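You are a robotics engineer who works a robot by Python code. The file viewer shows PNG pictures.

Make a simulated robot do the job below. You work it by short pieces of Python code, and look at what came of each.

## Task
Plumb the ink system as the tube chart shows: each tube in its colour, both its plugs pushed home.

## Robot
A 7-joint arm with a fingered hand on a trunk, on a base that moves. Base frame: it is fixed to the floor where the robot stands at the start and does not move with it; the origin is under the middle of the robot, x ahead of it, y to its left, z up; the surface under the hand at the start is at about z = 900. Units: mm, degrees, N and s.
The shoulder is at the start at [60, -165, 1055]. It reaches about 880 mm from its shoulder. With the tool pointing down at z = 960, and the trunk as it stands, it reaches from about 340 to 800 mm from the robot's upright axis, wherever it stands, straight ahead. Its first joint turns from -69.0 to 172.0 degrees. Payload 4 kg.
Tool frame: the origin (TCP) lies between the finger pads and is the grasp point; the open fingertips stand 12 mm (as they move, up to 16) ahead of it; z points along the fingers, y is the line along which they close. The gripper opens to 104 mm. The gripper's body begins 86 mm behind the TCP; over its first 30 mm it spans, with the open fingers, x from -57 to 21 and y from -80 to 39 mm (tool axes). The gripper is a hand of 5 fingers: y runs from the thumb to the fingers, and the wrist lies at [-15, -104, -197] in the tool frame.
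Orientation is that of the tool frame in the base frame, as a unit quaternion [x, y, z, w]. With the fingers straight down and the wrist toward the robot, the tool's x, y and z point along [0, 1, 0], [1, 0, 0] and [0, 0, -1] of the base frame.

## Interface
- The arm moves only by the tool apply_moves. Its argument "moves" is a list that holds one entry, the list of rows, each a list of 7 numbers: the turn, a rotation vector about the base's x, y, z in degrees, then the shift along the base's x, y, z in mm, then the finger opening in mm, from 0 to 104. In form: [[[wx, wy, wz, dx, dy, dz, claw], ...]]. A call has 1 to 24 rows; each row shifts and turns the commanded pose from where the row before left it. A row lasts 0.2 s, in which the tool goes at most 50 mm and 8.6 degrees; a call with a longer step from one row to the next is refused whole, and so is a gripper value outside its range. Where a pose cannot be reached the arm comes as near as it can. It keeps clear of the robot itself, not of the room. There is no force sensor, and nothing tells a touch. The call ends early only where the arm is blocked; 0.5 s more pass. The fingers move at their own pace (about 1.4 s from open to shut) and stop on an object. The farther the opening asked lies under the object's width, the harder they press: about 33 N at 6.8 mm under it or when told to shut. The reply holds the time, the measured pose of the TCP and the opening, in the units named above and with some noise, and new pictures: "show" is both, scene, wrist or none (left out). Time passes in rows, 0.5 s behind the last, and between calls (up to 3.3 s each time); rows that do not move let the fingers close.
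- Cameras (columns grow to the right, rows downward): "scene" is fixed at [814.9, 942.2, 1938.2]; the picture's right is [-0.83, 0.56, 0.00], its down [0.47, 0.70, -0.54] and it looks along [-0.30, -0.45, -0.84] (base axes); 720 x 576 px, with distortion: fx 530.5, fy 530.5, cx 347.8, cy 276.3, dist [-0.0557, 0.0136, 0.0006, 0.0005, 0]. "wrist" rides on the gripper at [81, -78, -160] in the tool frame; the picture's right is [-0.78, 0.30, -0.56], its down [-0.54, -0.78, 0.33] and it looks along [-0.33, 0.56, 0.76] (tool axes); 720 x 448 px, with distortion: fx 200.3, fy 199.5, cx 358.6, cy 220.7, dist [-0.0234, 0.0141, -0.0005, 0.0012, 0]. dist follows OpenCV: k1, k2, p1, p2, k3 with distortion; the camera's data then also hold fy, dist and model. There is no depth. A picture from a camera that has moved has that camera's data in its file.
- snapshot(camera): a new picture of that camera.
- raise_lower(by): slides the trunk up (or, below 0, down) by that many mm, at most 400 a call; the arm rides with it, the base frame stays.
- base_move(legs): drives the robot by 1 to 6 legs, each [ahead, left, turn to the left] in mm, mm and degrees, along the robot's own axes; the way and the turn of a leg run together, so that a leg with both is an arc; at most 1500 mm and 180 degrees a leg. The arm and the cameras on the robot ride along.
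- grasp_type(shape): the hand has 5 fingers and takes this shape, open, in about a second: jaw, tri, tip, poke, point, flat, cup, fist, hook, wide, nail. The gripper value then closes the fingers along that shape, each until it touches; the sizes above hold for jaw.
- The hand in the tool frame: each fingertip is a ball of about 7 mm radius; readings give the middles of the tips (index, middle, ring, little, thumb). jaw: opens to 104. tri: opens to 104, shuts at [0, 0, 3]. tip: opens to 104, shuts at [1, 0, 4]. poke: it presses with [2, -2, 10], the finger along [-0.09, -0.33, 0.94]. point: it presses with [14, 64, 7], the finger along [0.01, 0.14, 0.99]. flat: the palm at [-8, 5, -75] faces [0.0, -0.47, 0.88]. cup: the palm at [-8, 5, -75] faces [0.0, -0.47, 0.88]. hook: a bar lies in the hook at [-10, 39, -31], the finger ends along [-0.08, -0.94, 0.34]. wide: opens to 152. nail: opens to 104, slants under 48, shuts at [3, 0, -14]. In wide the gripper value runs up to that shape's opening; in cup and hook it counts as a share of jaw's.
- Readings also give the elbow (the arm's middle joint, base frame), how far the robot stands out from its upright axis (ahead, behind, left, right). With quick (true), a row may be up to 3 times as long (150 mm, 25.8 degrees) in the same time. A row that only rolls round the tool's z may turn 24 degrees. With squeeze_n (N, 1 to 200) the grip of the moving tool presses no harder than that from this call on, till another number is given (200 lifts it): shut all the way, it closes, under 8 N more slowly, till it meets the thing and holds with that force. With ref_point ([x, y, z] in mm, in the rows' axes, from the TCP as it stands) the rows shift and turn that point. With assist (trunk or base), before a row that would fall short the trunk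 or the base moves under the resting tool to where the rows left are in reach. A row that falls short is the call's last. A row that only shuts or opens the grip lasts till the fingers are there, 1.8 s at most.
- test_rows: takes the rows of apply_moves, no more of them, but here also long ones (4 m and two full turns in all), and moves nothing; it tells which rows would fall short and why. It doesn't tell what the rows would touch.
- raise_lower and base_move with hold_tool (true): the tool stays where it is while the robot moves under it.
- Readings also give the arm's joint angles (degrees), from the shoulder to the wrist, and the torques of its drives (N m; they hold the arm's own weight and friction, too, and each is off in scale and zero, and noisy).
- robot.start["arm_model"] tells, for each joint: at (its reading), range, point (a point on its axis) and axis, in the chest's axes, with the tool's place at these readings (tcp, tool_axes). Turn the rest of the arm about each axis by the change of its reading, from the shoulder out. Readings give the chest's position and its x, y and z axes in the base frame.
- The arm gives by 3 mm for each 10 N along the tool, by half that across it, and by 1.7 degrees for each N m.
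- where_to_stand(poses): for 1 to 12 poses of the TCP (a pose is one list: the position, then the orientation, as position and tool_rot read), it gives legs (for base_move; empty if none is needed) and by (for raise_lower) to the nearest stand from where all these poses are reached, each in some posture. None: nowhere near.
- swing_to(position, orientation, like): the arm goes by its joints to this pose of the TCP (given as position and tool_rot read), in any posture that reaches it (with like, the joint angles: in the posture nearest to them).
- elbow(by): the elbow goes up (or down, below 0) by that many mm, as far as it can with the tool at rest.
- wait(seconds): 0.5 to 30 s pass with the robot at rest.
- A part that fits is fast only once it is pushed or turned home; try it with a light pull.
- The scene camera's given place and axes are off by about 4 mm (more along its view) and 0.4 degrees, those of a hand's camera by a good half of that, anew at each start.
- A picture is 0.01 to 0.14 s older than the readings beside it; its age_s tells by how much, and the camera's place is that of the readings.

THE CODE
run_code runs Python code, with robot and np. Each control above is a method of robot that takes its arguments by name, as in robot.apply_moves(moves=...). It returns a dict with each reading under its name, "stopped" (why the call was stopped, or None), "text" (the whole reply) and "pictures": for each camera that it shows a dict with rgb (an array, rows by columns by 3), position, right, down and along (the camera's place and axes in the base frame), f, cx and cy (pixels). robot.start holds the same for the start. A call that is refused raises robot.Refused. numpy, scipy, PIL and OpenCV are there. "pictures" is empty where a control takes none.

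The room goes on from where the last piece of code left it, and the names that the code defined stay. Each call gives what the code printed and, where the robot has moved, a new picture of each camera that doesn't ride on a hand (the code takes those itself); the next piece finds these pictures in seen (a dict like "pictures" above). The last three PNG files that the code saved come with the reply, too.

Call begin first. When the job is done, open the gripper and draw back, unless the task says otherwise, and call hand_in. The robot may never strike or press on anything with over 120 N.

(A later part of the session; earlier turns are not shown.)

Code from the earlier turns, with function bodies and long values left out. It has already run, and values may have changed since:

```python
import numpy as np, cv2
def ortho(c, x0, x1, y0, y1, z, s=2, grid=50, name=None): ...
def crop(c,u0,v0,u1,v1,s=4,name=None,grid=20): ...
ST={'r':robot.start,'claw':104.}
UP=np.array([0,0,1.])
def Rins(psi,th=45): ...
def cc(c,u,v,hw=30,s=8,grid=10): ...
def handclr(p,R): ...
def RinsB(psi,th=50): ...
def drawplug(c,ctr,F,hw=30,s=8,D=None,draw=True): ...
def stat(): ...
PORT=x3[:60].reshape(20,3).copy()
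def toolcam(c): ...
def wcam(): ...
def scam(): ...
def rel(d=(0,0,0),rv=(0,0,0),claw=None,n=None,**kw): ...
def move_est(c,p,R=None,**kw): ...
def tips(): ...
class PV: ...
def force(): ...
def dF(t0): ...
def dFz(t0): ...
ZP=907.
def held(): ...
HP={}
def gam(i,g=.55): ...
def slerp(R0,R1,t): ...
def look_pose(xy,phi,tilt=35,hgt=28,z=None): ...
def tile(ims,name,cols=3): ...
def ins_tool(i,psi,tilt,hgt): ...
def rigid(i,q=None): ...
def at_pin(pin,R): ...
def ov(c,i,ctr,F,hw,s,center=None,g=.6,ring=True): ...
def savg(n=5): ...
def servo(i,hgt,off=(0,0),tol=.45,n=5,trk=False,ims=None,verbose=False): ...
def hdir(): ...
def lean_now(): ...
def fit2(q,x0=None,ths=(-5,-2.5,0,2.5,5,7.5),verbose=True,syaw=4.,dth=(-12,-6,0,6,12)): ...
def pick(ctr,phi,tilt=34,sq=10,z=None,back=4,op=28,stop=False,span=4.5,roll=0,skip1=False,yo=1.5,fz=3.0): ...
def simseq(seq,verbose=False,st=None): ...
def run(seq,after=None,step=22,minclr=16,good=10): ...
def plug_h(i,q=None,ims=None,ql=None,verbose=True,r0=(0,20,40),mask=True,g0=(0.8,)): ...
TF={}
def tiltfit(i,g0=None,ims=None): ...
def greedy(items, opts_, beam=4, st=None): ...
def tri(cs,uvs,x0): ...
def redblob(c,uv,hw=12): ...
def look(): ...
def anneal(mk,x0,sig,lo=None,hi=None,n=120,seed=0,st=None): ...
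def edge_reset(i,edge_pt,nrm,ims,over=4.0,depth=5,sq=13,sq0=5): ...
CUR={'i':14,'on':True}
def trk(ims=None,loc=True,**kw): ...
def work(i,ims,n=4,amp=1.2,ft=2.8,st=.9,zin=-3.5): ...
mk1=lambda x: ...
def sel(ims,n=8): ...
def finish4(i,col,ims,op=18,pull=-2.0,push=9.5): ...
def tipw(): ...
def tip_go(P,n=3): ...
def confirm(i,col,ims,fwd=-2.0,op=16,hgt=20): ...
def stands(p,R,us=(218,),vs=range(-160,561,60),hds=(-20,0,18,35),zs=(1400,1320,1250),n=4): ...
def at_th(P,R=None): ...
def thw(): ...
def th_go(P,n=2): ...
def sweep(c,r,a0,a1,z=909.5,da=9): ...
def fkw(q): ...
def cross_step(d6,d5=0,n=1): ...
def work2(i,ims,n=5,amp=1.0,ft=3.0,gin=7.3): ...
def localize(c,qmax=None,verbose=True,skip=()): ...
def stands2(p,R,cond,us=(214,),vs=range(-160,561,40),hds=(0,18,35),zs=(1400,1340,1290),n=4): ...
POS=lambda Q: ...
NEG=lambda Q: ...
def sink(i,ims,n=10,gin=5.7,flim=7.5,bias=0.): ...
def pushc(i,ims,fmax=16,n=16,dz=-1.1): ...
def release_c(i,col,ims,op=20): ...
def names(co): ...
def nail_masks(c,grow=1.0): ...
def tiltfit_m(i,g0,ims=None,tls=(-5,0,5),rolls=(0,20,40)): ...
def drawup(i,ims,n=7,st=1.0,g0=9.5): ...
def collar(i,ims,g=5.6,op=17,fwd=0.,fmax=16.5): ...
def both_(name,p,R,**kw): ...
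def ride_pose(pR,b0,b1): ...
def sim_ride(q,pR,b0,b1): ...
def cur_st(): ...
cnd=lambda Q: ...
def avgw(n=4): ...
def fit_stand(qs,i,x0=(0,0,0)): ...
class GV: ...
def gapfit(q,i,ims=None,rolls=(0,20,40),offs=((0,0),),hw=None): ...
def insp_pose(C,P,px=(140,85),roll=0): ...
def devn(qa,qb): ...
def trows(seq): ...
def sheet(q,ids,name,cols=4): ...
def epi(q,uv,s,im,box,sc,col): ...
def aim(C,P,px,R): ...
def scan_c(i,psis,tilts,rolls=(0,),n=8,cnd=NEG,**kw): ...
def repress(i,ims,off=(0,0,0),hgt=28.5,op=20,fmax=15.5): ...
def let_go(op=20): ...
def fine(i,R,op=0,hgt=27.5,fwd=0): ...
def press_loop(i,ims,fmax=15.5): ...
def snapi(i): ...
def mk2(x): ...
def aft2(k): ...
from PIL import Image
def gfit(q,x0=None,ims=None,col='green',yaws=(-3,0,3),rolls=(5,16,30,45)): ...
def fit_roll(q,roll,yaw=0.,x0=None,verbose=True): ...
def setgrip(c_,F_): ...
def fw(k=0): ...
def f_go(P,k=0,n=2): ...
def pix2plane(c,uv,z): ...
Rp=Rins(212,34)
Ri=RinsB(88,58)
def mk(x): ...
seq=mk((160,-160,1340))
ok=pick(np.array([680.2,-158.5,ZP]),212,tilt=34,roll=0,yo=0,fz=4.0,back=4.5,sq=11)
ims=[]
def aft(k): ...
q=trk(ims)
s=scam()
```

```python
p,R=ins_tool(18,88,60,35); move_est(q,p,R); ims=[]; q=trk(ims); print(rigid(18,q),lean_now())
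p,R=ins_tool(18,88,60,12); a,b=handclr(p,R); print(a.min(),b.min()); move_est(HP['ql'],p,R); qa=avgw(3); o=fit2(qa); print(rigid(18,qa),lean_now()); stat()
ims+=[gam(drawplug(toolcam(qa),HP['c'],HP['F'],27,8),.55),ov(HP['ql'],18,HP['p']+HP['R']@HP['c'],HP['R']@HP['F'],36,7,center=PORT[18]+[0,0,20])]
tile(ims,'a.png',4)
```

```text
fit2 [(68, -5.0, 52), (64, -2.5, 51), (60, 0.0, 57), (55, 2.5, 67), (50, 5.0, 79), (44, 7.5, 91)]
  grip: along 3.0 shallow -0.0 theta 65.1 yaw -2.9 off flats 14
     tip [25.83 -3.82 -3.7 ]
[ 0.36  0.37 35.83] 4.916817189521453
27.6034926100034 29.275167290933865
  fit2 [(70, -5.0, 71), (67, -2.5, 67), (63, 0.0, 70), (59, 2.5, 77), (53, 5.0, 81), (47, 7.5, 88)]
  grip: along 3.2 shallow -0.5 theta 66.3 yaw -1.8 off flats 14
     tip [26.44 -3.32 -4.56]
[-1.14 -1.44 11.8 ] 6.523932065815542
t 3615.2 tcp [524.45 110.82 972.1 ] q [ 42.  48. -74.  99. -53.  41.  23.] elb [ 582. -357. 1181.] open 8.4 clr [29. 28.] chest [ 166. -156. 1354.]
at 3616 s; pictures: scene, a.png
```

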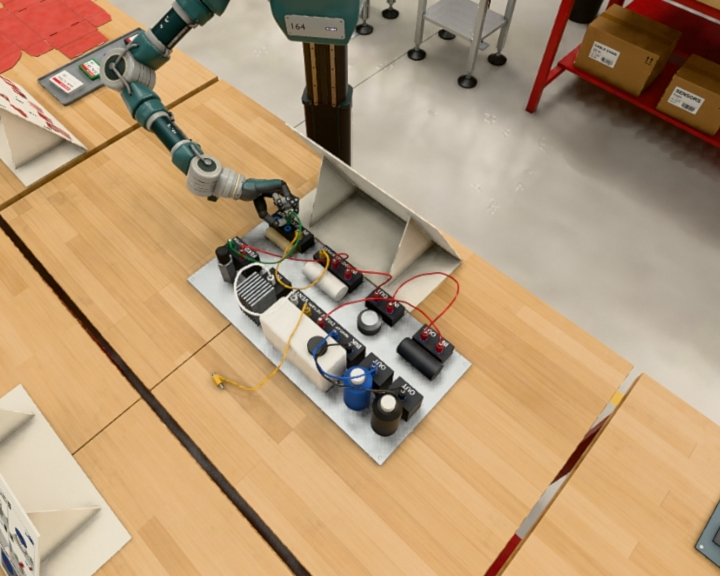

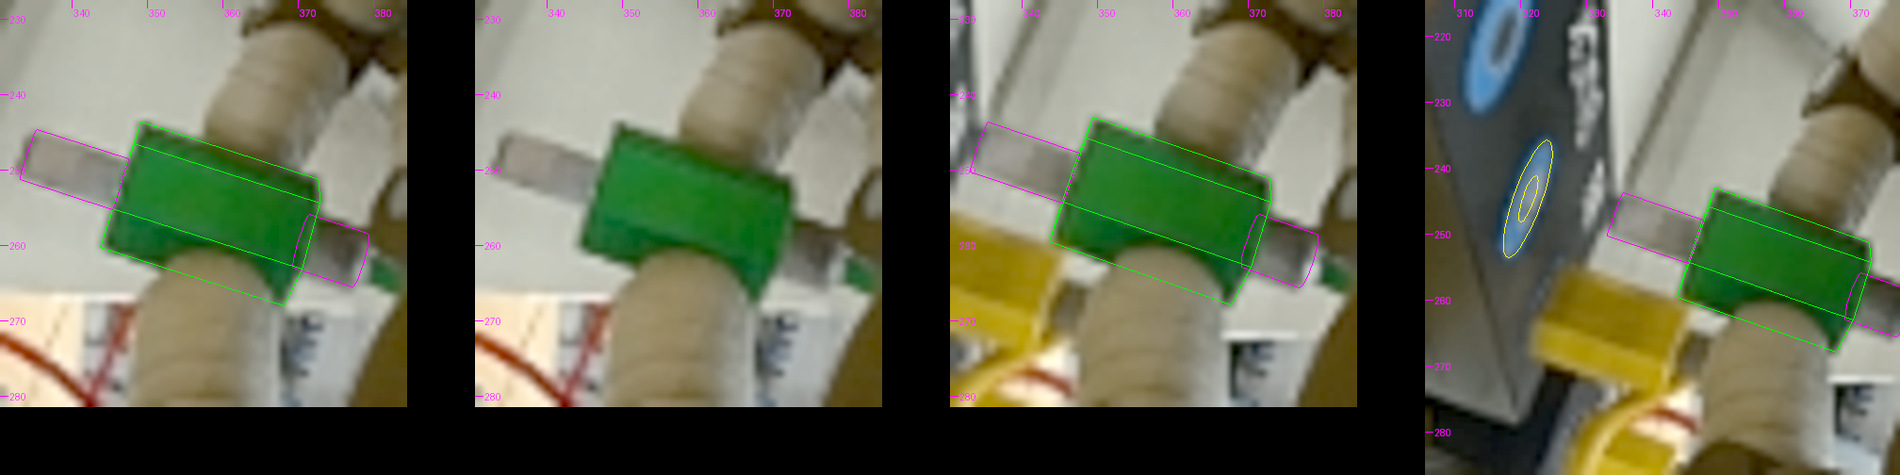

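```python
def lower_in(i,ims,fwd=1.4,sq=8):
    h=hdir(); y=np.cross(UP,h); print(servo(i,5,.8*h[:2],verbose=True))
    qa=avgw(3); fit2(qa); d=rigid(i,qa); print(d,lean_now()); ims.append(ov(HP['ql'],i,HP['p']+HP['R']@HP['c'],HP['R']@HP['F'],26,8,center=PORT[i]+[0,0,15]))
    rel((fwd*h-d)*[1,1,0]*.8+[0,0,-.8],squeeze_n=sq); rel()
    HP['t0']=t0=force()[0]
    for k in range(11):
        d=rigid(i); f=dFz(t0); print('h %.1f y %.1f z %.1f F %.1f'%(d@h,d@y,d[2],f),dF(t0).round(1),tips())
        if d[2]<1.5: ims.append(gam(cc(HP['ql'],349,253,26,8),.55))
        if f>2.4 or d[2]<-5.5: break
        rel(-np.clip((d@y)*.5,-.5,.5)*y+np.clip((fwd-d@h)*.3,-.4,.4)*h+[0,0,-1.1])
    x,e=tiltfit_m(i,9.5,ims); print(x.round(1),e)
ims=[]; lower_in(18,ims); tile(ims,'a.png',4)
```

```text
servo [-1.01 -1.18 11.86]
   servo [-0.46  0.75  4.48]
   servo [-0.4   0.8   4.35]
True
  fit2 [(71, -5.0, 60), (67, -2.5, 52), (63, 0.0, 53), (60, 2.5, 61), (53, 5.0, 67), (49, 7.5, 78)]
  grip: along 3.2 shallow -0.7 theta 65.9 yaw -1.3 off flats 16
     tip [26.44 -3.12 -4.58]
[-0.61  0.8   4.36] 6.093333879695033
h -0.0 y -0.9 z 4.3 F -0.0 [-0. -0. -0.] (7.9, [3.6, 11.0, -13.2], [3.3, -15.1, -14.1])
h 1.4 y 0.2 z 2.6 F 0.1 [ 0.4 -0.9  0.5] (7.9, [3.6, 11.0, -13.2], [3.3, -15.1, -14.1])
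h 1.0 y -0.3 z 2.1 F -0.3 [ 0.3  0.1 -0.3] (7.9, [3.6, 11.0, -13.2], [3.3, -15.1, -14.1])
h 1.0 y -0.1 z 0.4 F -0.7 [ 0.2 -0.8 -0.3] (7.9, [3.6, 11.0, -13.2], [3.3, -15.1, -14.1])
h 1.1 y 0.2 z 0.2 F 0.3 [ 0.6 -1.4  1. ] (8.5, [3.0, 9.5, -14.0], [3.3, -15.1, -14.1])
h 1.9 y 0.7 z -1.3 F 0.6 [ 0.4 -1.   1. ] (8.5, [3.0, 9.5, -14.0], [3.3, -15.1, -14.1])
h 1.3 y -0.1 z -1.9 F 1.9 [-0.3 -1.   2.4] (8.6, [3.0, 9.5, -14.0], [3.3, -15.1, -14.1])
h 1.1 y 0.1 z -2.5 F 3.8 [-0.  -1.1  4.3] (8.6, [3.0, 9.5, -14.0], [1.6, -13.6, -15.1])
[ 9.5 -2.6  2.4 14.   0. ] 53.728257135766334
at 3623 s; pictures: scene, a.png
```

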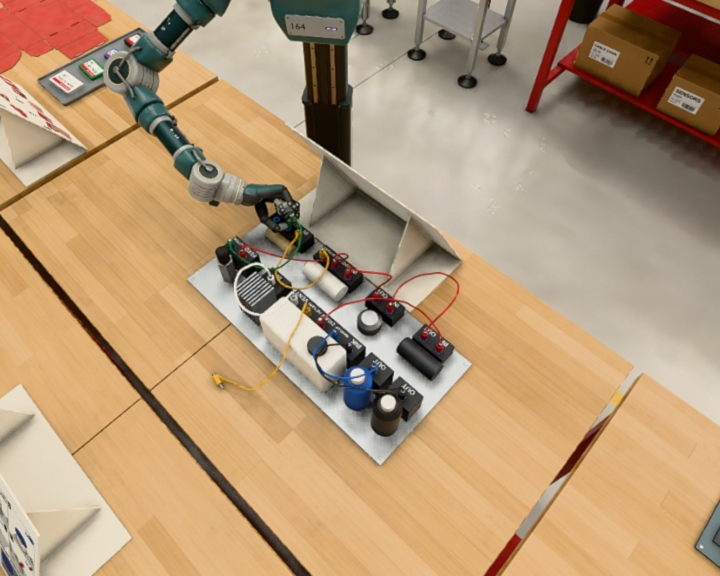

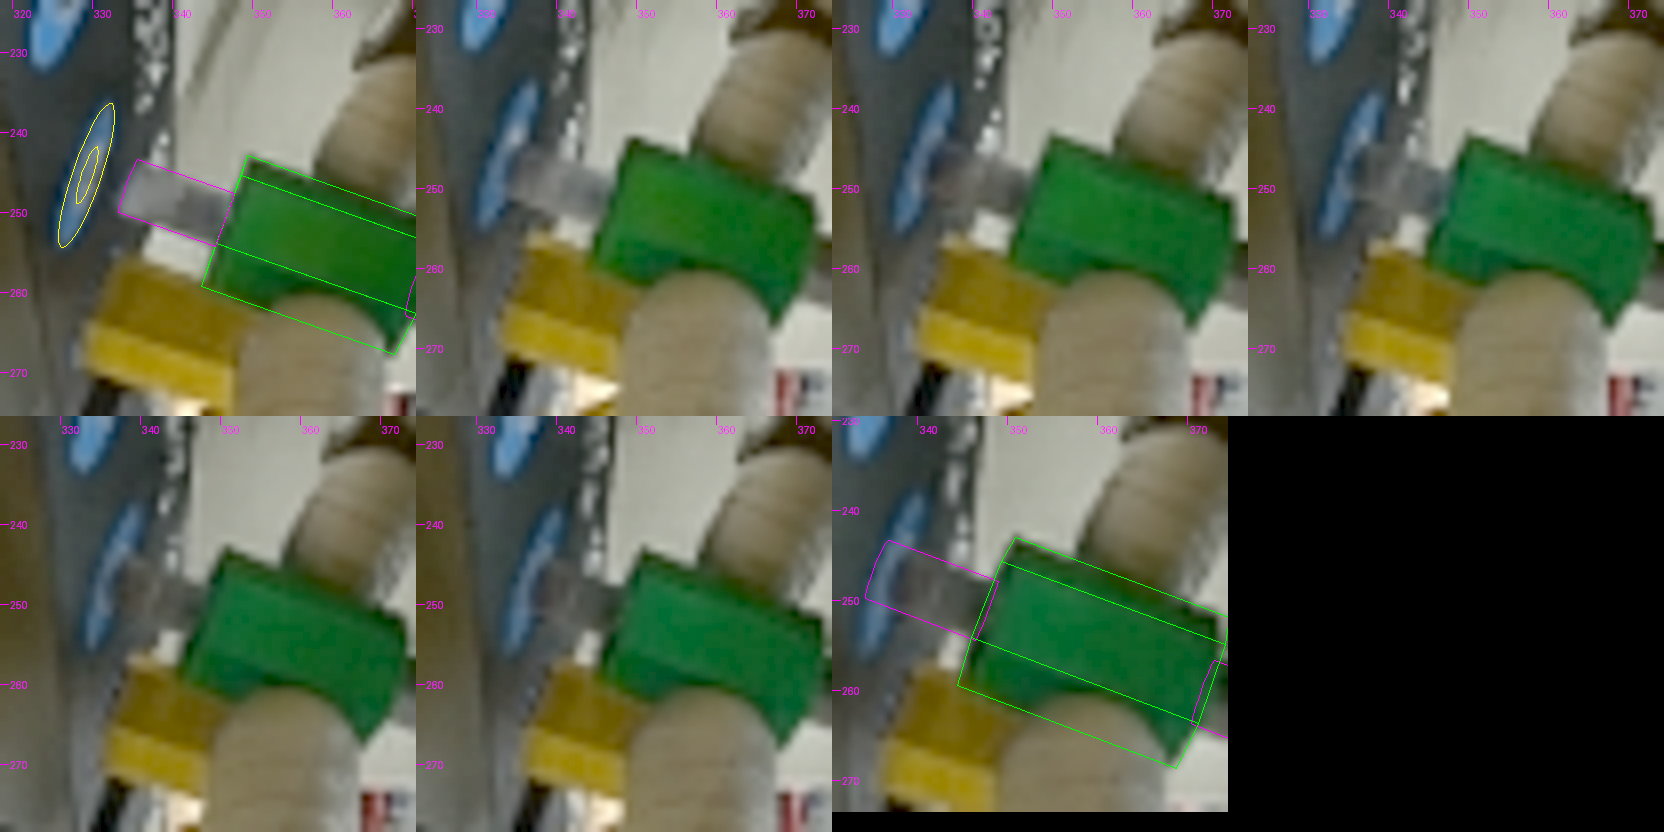

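```python
ims=[]; drawup(18,ims,n=4,g0=9.5); x,e=tiltfit_m(18,TF[18][0],ims); print(x.round(1),e); tile(ims,'a.png',4)
```

```text
h 0.4 y -0.1 z -3.0 F 4.0 [-0.9  0.1  4. ] (8.2, [3.0, 9.5, -14.0], [1.6, -13.6, -15.1]) [ 9.2 -2.3  7.3 16.4 -0.1] 56
h -1.4 y -0.6 z -2.6 F 2.4 [-1.2 -0.1  2.5] (8.1, [3.0, 9.5, -14.0], [1.6, -14.0, -14.9]) [ 9.2 -1.5  3.5 16.3 -0.1] 59
h -1.5 y 0.1 z -3.1 F 2.5 [-0.6  1.4  1.8] (8.1, [3.0, 9.5, -14.0], [1.6, -14.0, -14.9]) [ 8.8 -0.3  4.6 18.2  0.1] 60
h -2.9 y 0.1 z -3.5 F 3.8 [-0.   1.2  3.2] (7.8, [3.0, 9.5, -14.0], [1.6, -14.0, -14.9]) [ 8.4  1.1  3.3 17.3  0.1] 60
[ 8.4  1.1  3.3 17.3  0.1] 59.729206310845036
at 3626 s; pictures: scene, a.png
```

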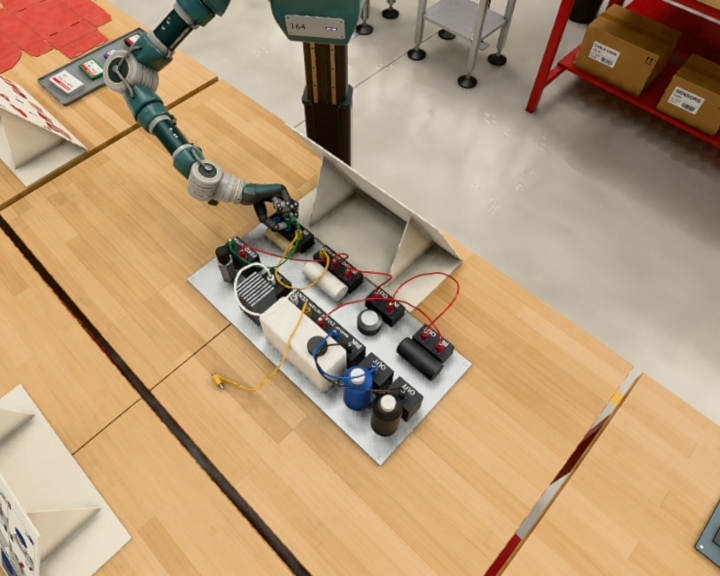

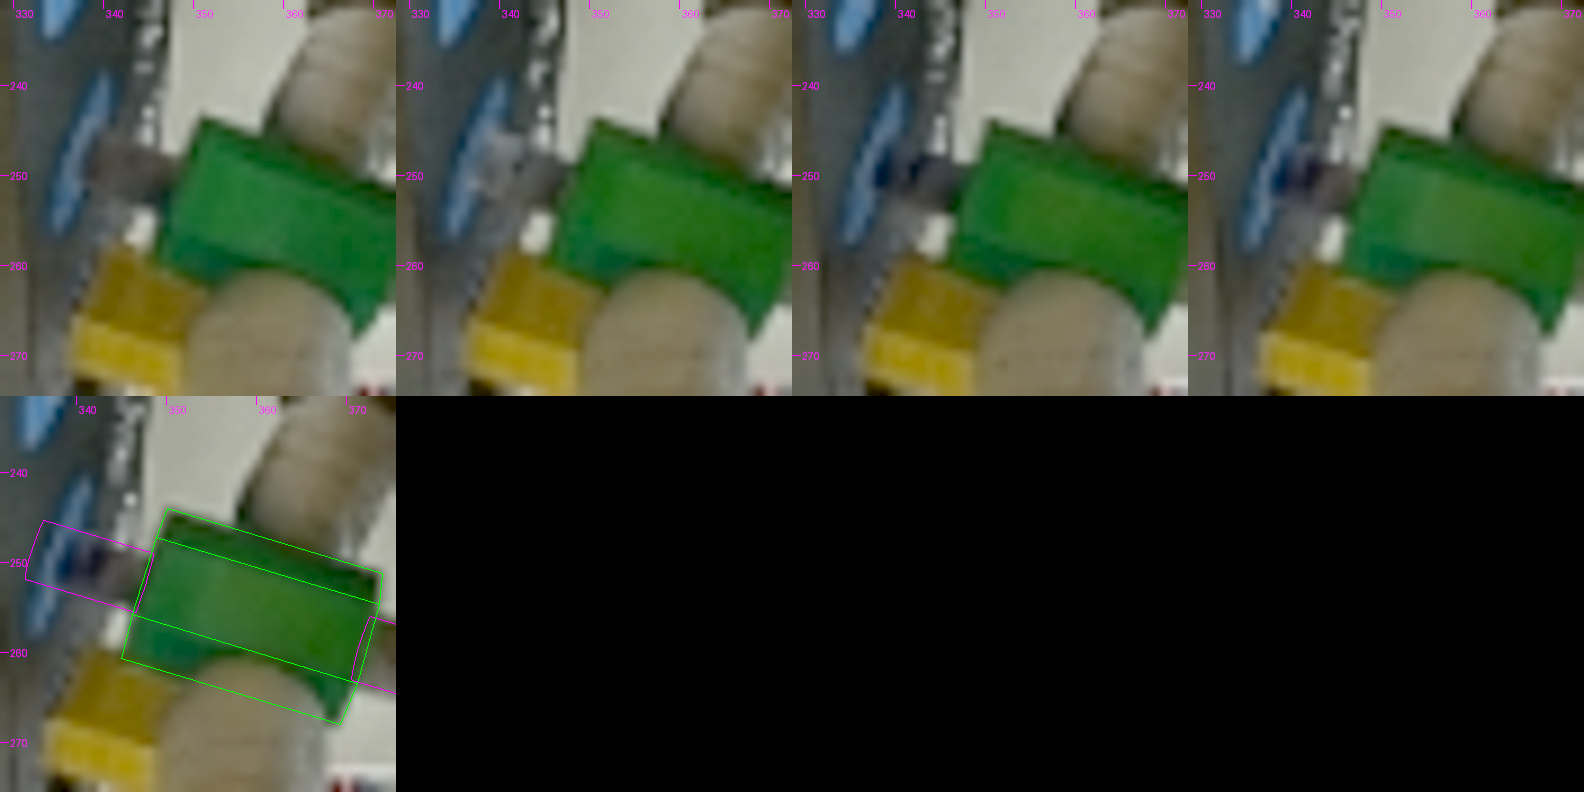

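```python
ims=[]; work2(18,ims,n=2,amp=.6,ft=3.5); g=sink(18,ims,n=6,flim=6); tile(ims,'a.png',4)
```

```text
z -3.5 F 3.6 [0.1 0.7 3.2] [ 8.4  1.2  3.2 18.1  0.1] 7.8
  z -3.5 F 4.8 [-0.7 -0.1  4.9] [ 8.2 -0.5  2.  17.7 -0. ] 7.9
   [-0.7 -0.   4.3] 4.3 z -3.5 [ 8.2 -0.4  2.4 18.   0.1] 63 (7.8, [3.0, 9.5, -14.0], [3.6, -14.8, -14.3]) [-1.5  0.1 22.1]
   [-0.6  0.   3.8] 3.8 z -5.2 [ 6.4 -0.4  1.9 17.4  0.2] 54 (7.8, [3.0, 9.5, -14.0], [3.6, -14.8, -14.3]) [-1.8  0.6 20.5]
   [-0.5  0.6  3.6] 3.8 z -5.2 [ 6.4 -0.4  1.8 17.1  0.2] 53 (7.8, [3.0, 9.5, -14.0], [3.6, -14.8, -14.3]) [-1.8  0.6 20.5]
   [-0.8  0.2  5.4] 5.5 z -5.9 [ 5.9 -0.3  2.7 17.   0.2] 64 (7.8, [3.0, 9.5, -14.0], [3.6, -14.8, -14.3]) [-1.7  0.2 19.7]
   [-0.4 -0.1  6.5] 6.4 z -6.3 [ 5.8  0.6  2.4 17.9  0.2] 57 (7.8, [3.0, 9.5, -14.0], [2.3, -13.9, -14.0]) [-1.9  0.1 19.3]
at 3632 s; pictures: scene, a.png
```

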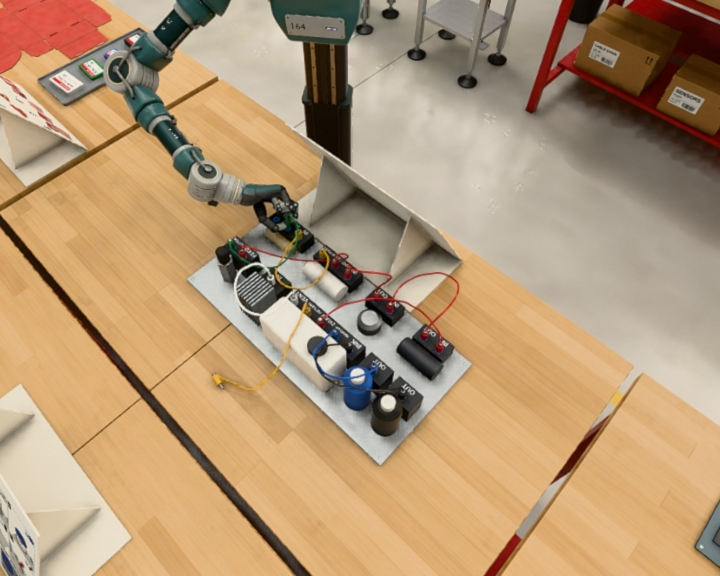

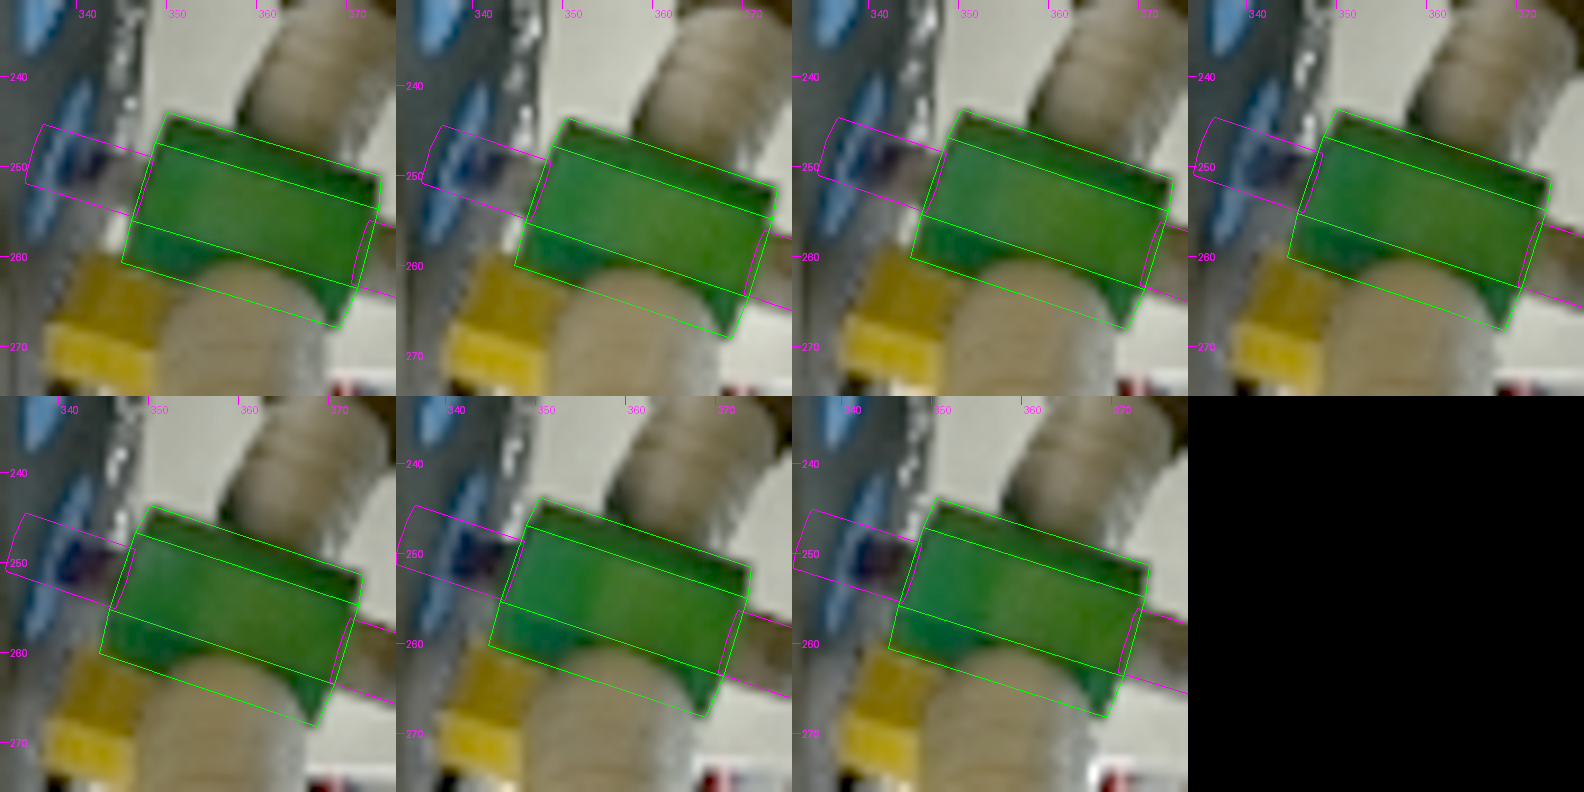

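```python
ims=[]; g=collar(18,ims,g=5.8); print(g); tile(ims,'a.png',4)
```

```text
pin [ 0.1  0.6 32.4]
free [ 5.6 -0.9  0.1 18.8 -0. ] 56
(9.2, [3.0, 10.1, -14.9], [2.6, -12.6, -15.8]) [0.1 1.2 1.1]
held [ 6.  -1.8 -0.9 18.9 -0.2] 38
  F 2.8 gap 6.2 tilt -1.7 -1.8 [-0.   1.   2.3] pin [ 0.3  0.1 32.1] op 8.9 ix 3.0 th 1.3
  F 3.9 gap 5.9 tilt -2.0 -1.4 [ 0.7 -0.   3.8] pin [ 0.3  0.4 31.9] op 8.5 ix 3.0 th 1.2
  F 5.9 gap 5.7 tilt -3.0 -0.5 [0.  0.5 5.6] pin [ 0.3  0.9 31.5] op 8.5 ix 3.0 th 1.2
  F 7.2 gap 5.7 tilt -2.0 0.1 [0.6 0.6 6.9] pin [-0.7  1.3 30.8] op 8.6 ix 3.0 th 1.2
  F 7.3 gap 5.6 tilt -0.9 -1.1 [1.  0.9 6.9] pin [-0.9  0.9 30.4] op 8.7 ix 4.5 th 1.1
  F 8.3 gap 4.9 tilt -1.7 -0.0 [0.8 1.8 7.4] pin [-0.9  1.7 29.4] op 8.7 ix 3.7 th 1.1
  F 9.3 gap 5.1 tilt -1.0 -1.9 [-0.3  0.8  8.9] pin [-1.5  1.6 28.8] op 8.8 ix 3.7 th 1.1
  F 10.5 gap 4.2 tilt -1.0 -0.3 [1.  1.2 9.9] pin [-1.4  1.9 27.9] op 8.2 ix 5.0 th 1.2
  F 11.4 gap 4.4 tilt -1.0 -0.9 [ 0.2  0.3 11.3] pin [-1.4  2.1 27.9] op 8.2 ix 5.0 th 1.2
  F 9.4 gap 1.8 tilt -1.8 -2.4 [1.  1.  8.9] pin [-0.8  2.  24.9] op 8.2 ix 5.0 th 2.6
  F 10.0 gap 0.3 tilt -0.5 -0.2 [1.6 2.  9. ] pin [-1.   1.7 24.4] op 8.2 ix 5.0 th 2.6
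  F 12.3 gap 0.2 tilt -0.3 0.1 [ 1.7 -1.  12.7] pin [-1.2  2.2 24.2] op 8.4 ix 5.0 th 2.6
  F 13.9 gap 0.2 tilt -0.3 0.0 [ 1.6  0.9 13.4] pin [-1.1  2.  23.7] op 8.5 ix 5.0 th 1.2
0.18593447333876223
at 3645 s; pictures: scene, a.png
```

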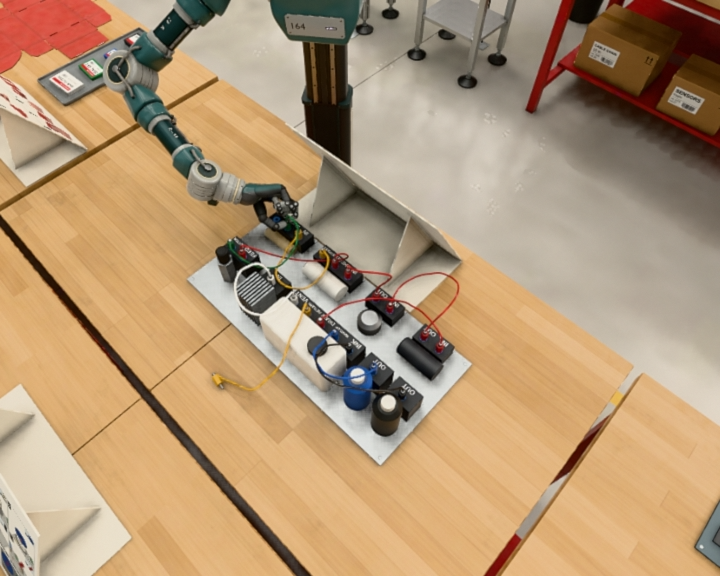

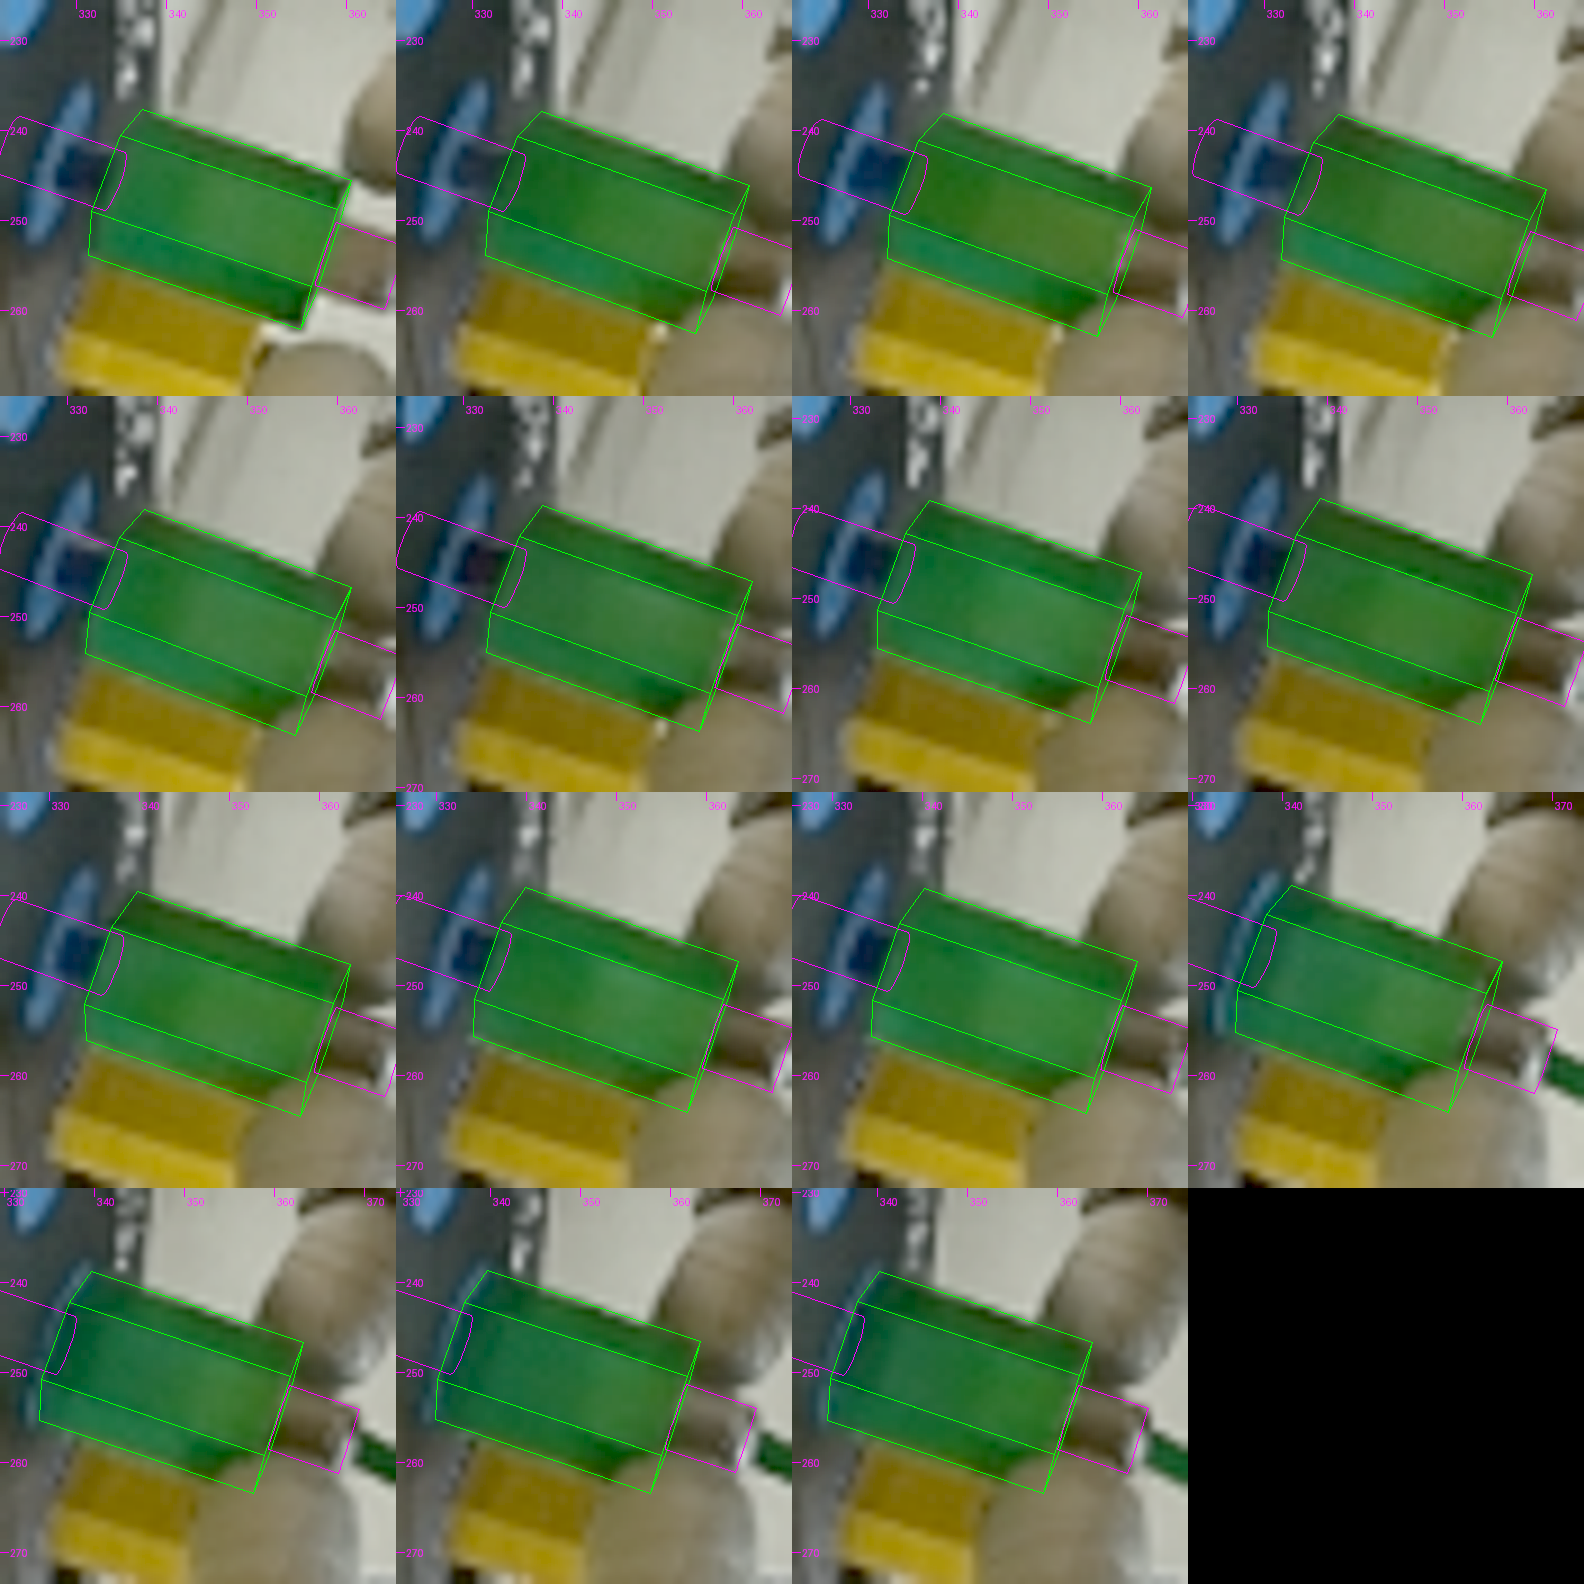

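```python
ims=[]
for k in range(2):
    rel([0,0,-1.1]); rigid(18); x,e=tiltfit(18); print(round(dFz(HP['t0']),1),x.round(1),tips())
    if ST['r']['fingertips'][0][0]>7: break
g=release_c(18,'green',ims,op=17); h=hdir(); rel(-h*14); qa=avgw(6); plug_h(18,qa,ims); tile(ims,'a.png',4); Image.fromarray(qa['rgb']).resize((1440,896),Image.LANCZOS).save('b.png')
```

```text
14.9 [ 0.2 -0.  -0.5 22.1  0. ] (8.5, [5.0, 9.9, -13.7], [1.2, -12.2, -15.4])
16.3 [-0.  -0.4 -0.2 21.8 -0.1] (8.6, [5.0, 9.9, -13.7], [1.2, -12.2, -15.4])
gap 40 [-0.2, 22.6, -0.1, -0.2]
gap 32 [-0.1, 22.6, 0.0, -0.1]
at 3653 s; pictures: scene, a.png, b.png
```

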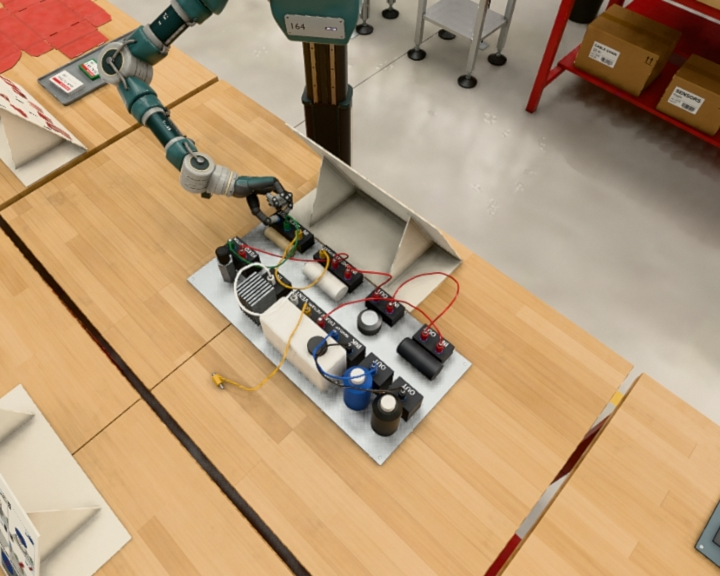

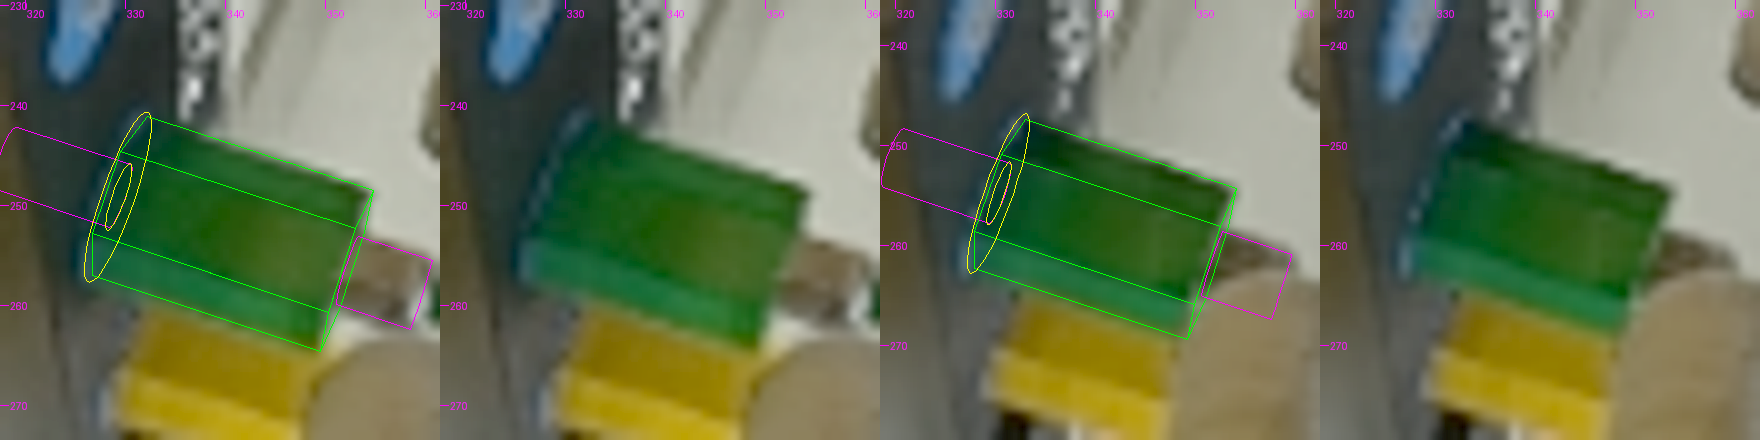

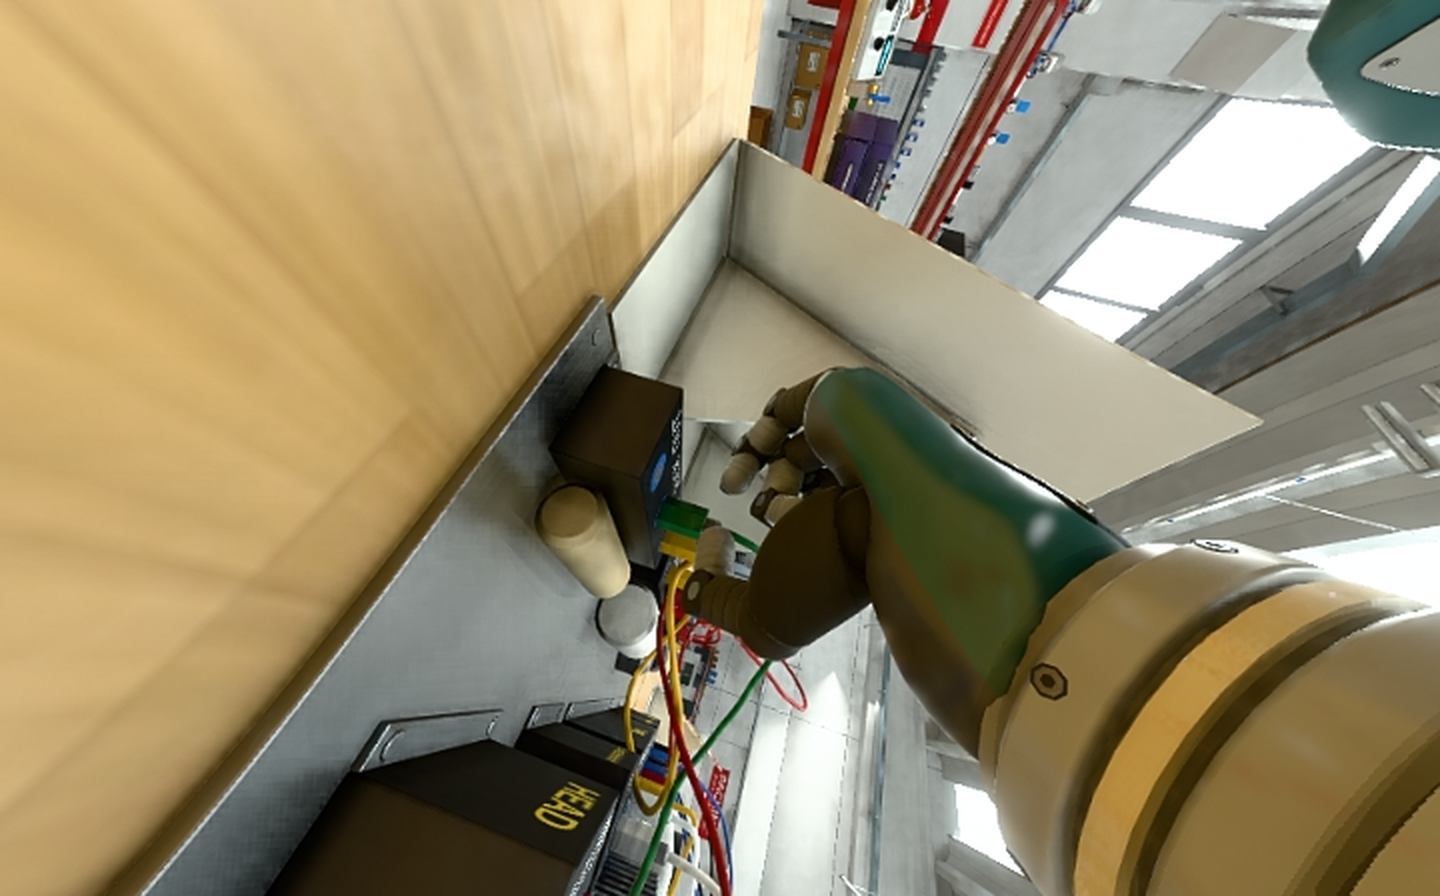

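```python
rel(-h*25+[0,0,10]); rel([15,-25,50]); qa=avgw(4); s=savg(6)
tile([crop(s,190,190,370,400,5)],'a.png',1); Image.fromarray(qa['rgb']).resize((1440,896),Image.LANCZOS).save('b.png'); ortho(s,700,960,130,400,907,s=3,name='c.png'); stat()
```

```text
t 3655.3 tcp [ 541.63   39.42 1025.6 ] q [ 41.  63. -69. 110. -48.  46.  22.] elb [ 576. -427. 1229.] open 18.0 clr [88. 80.] chest [ 168. -156. 1352.]
at 3655 s; pictures: scene, a.png, b.png, c.png
```

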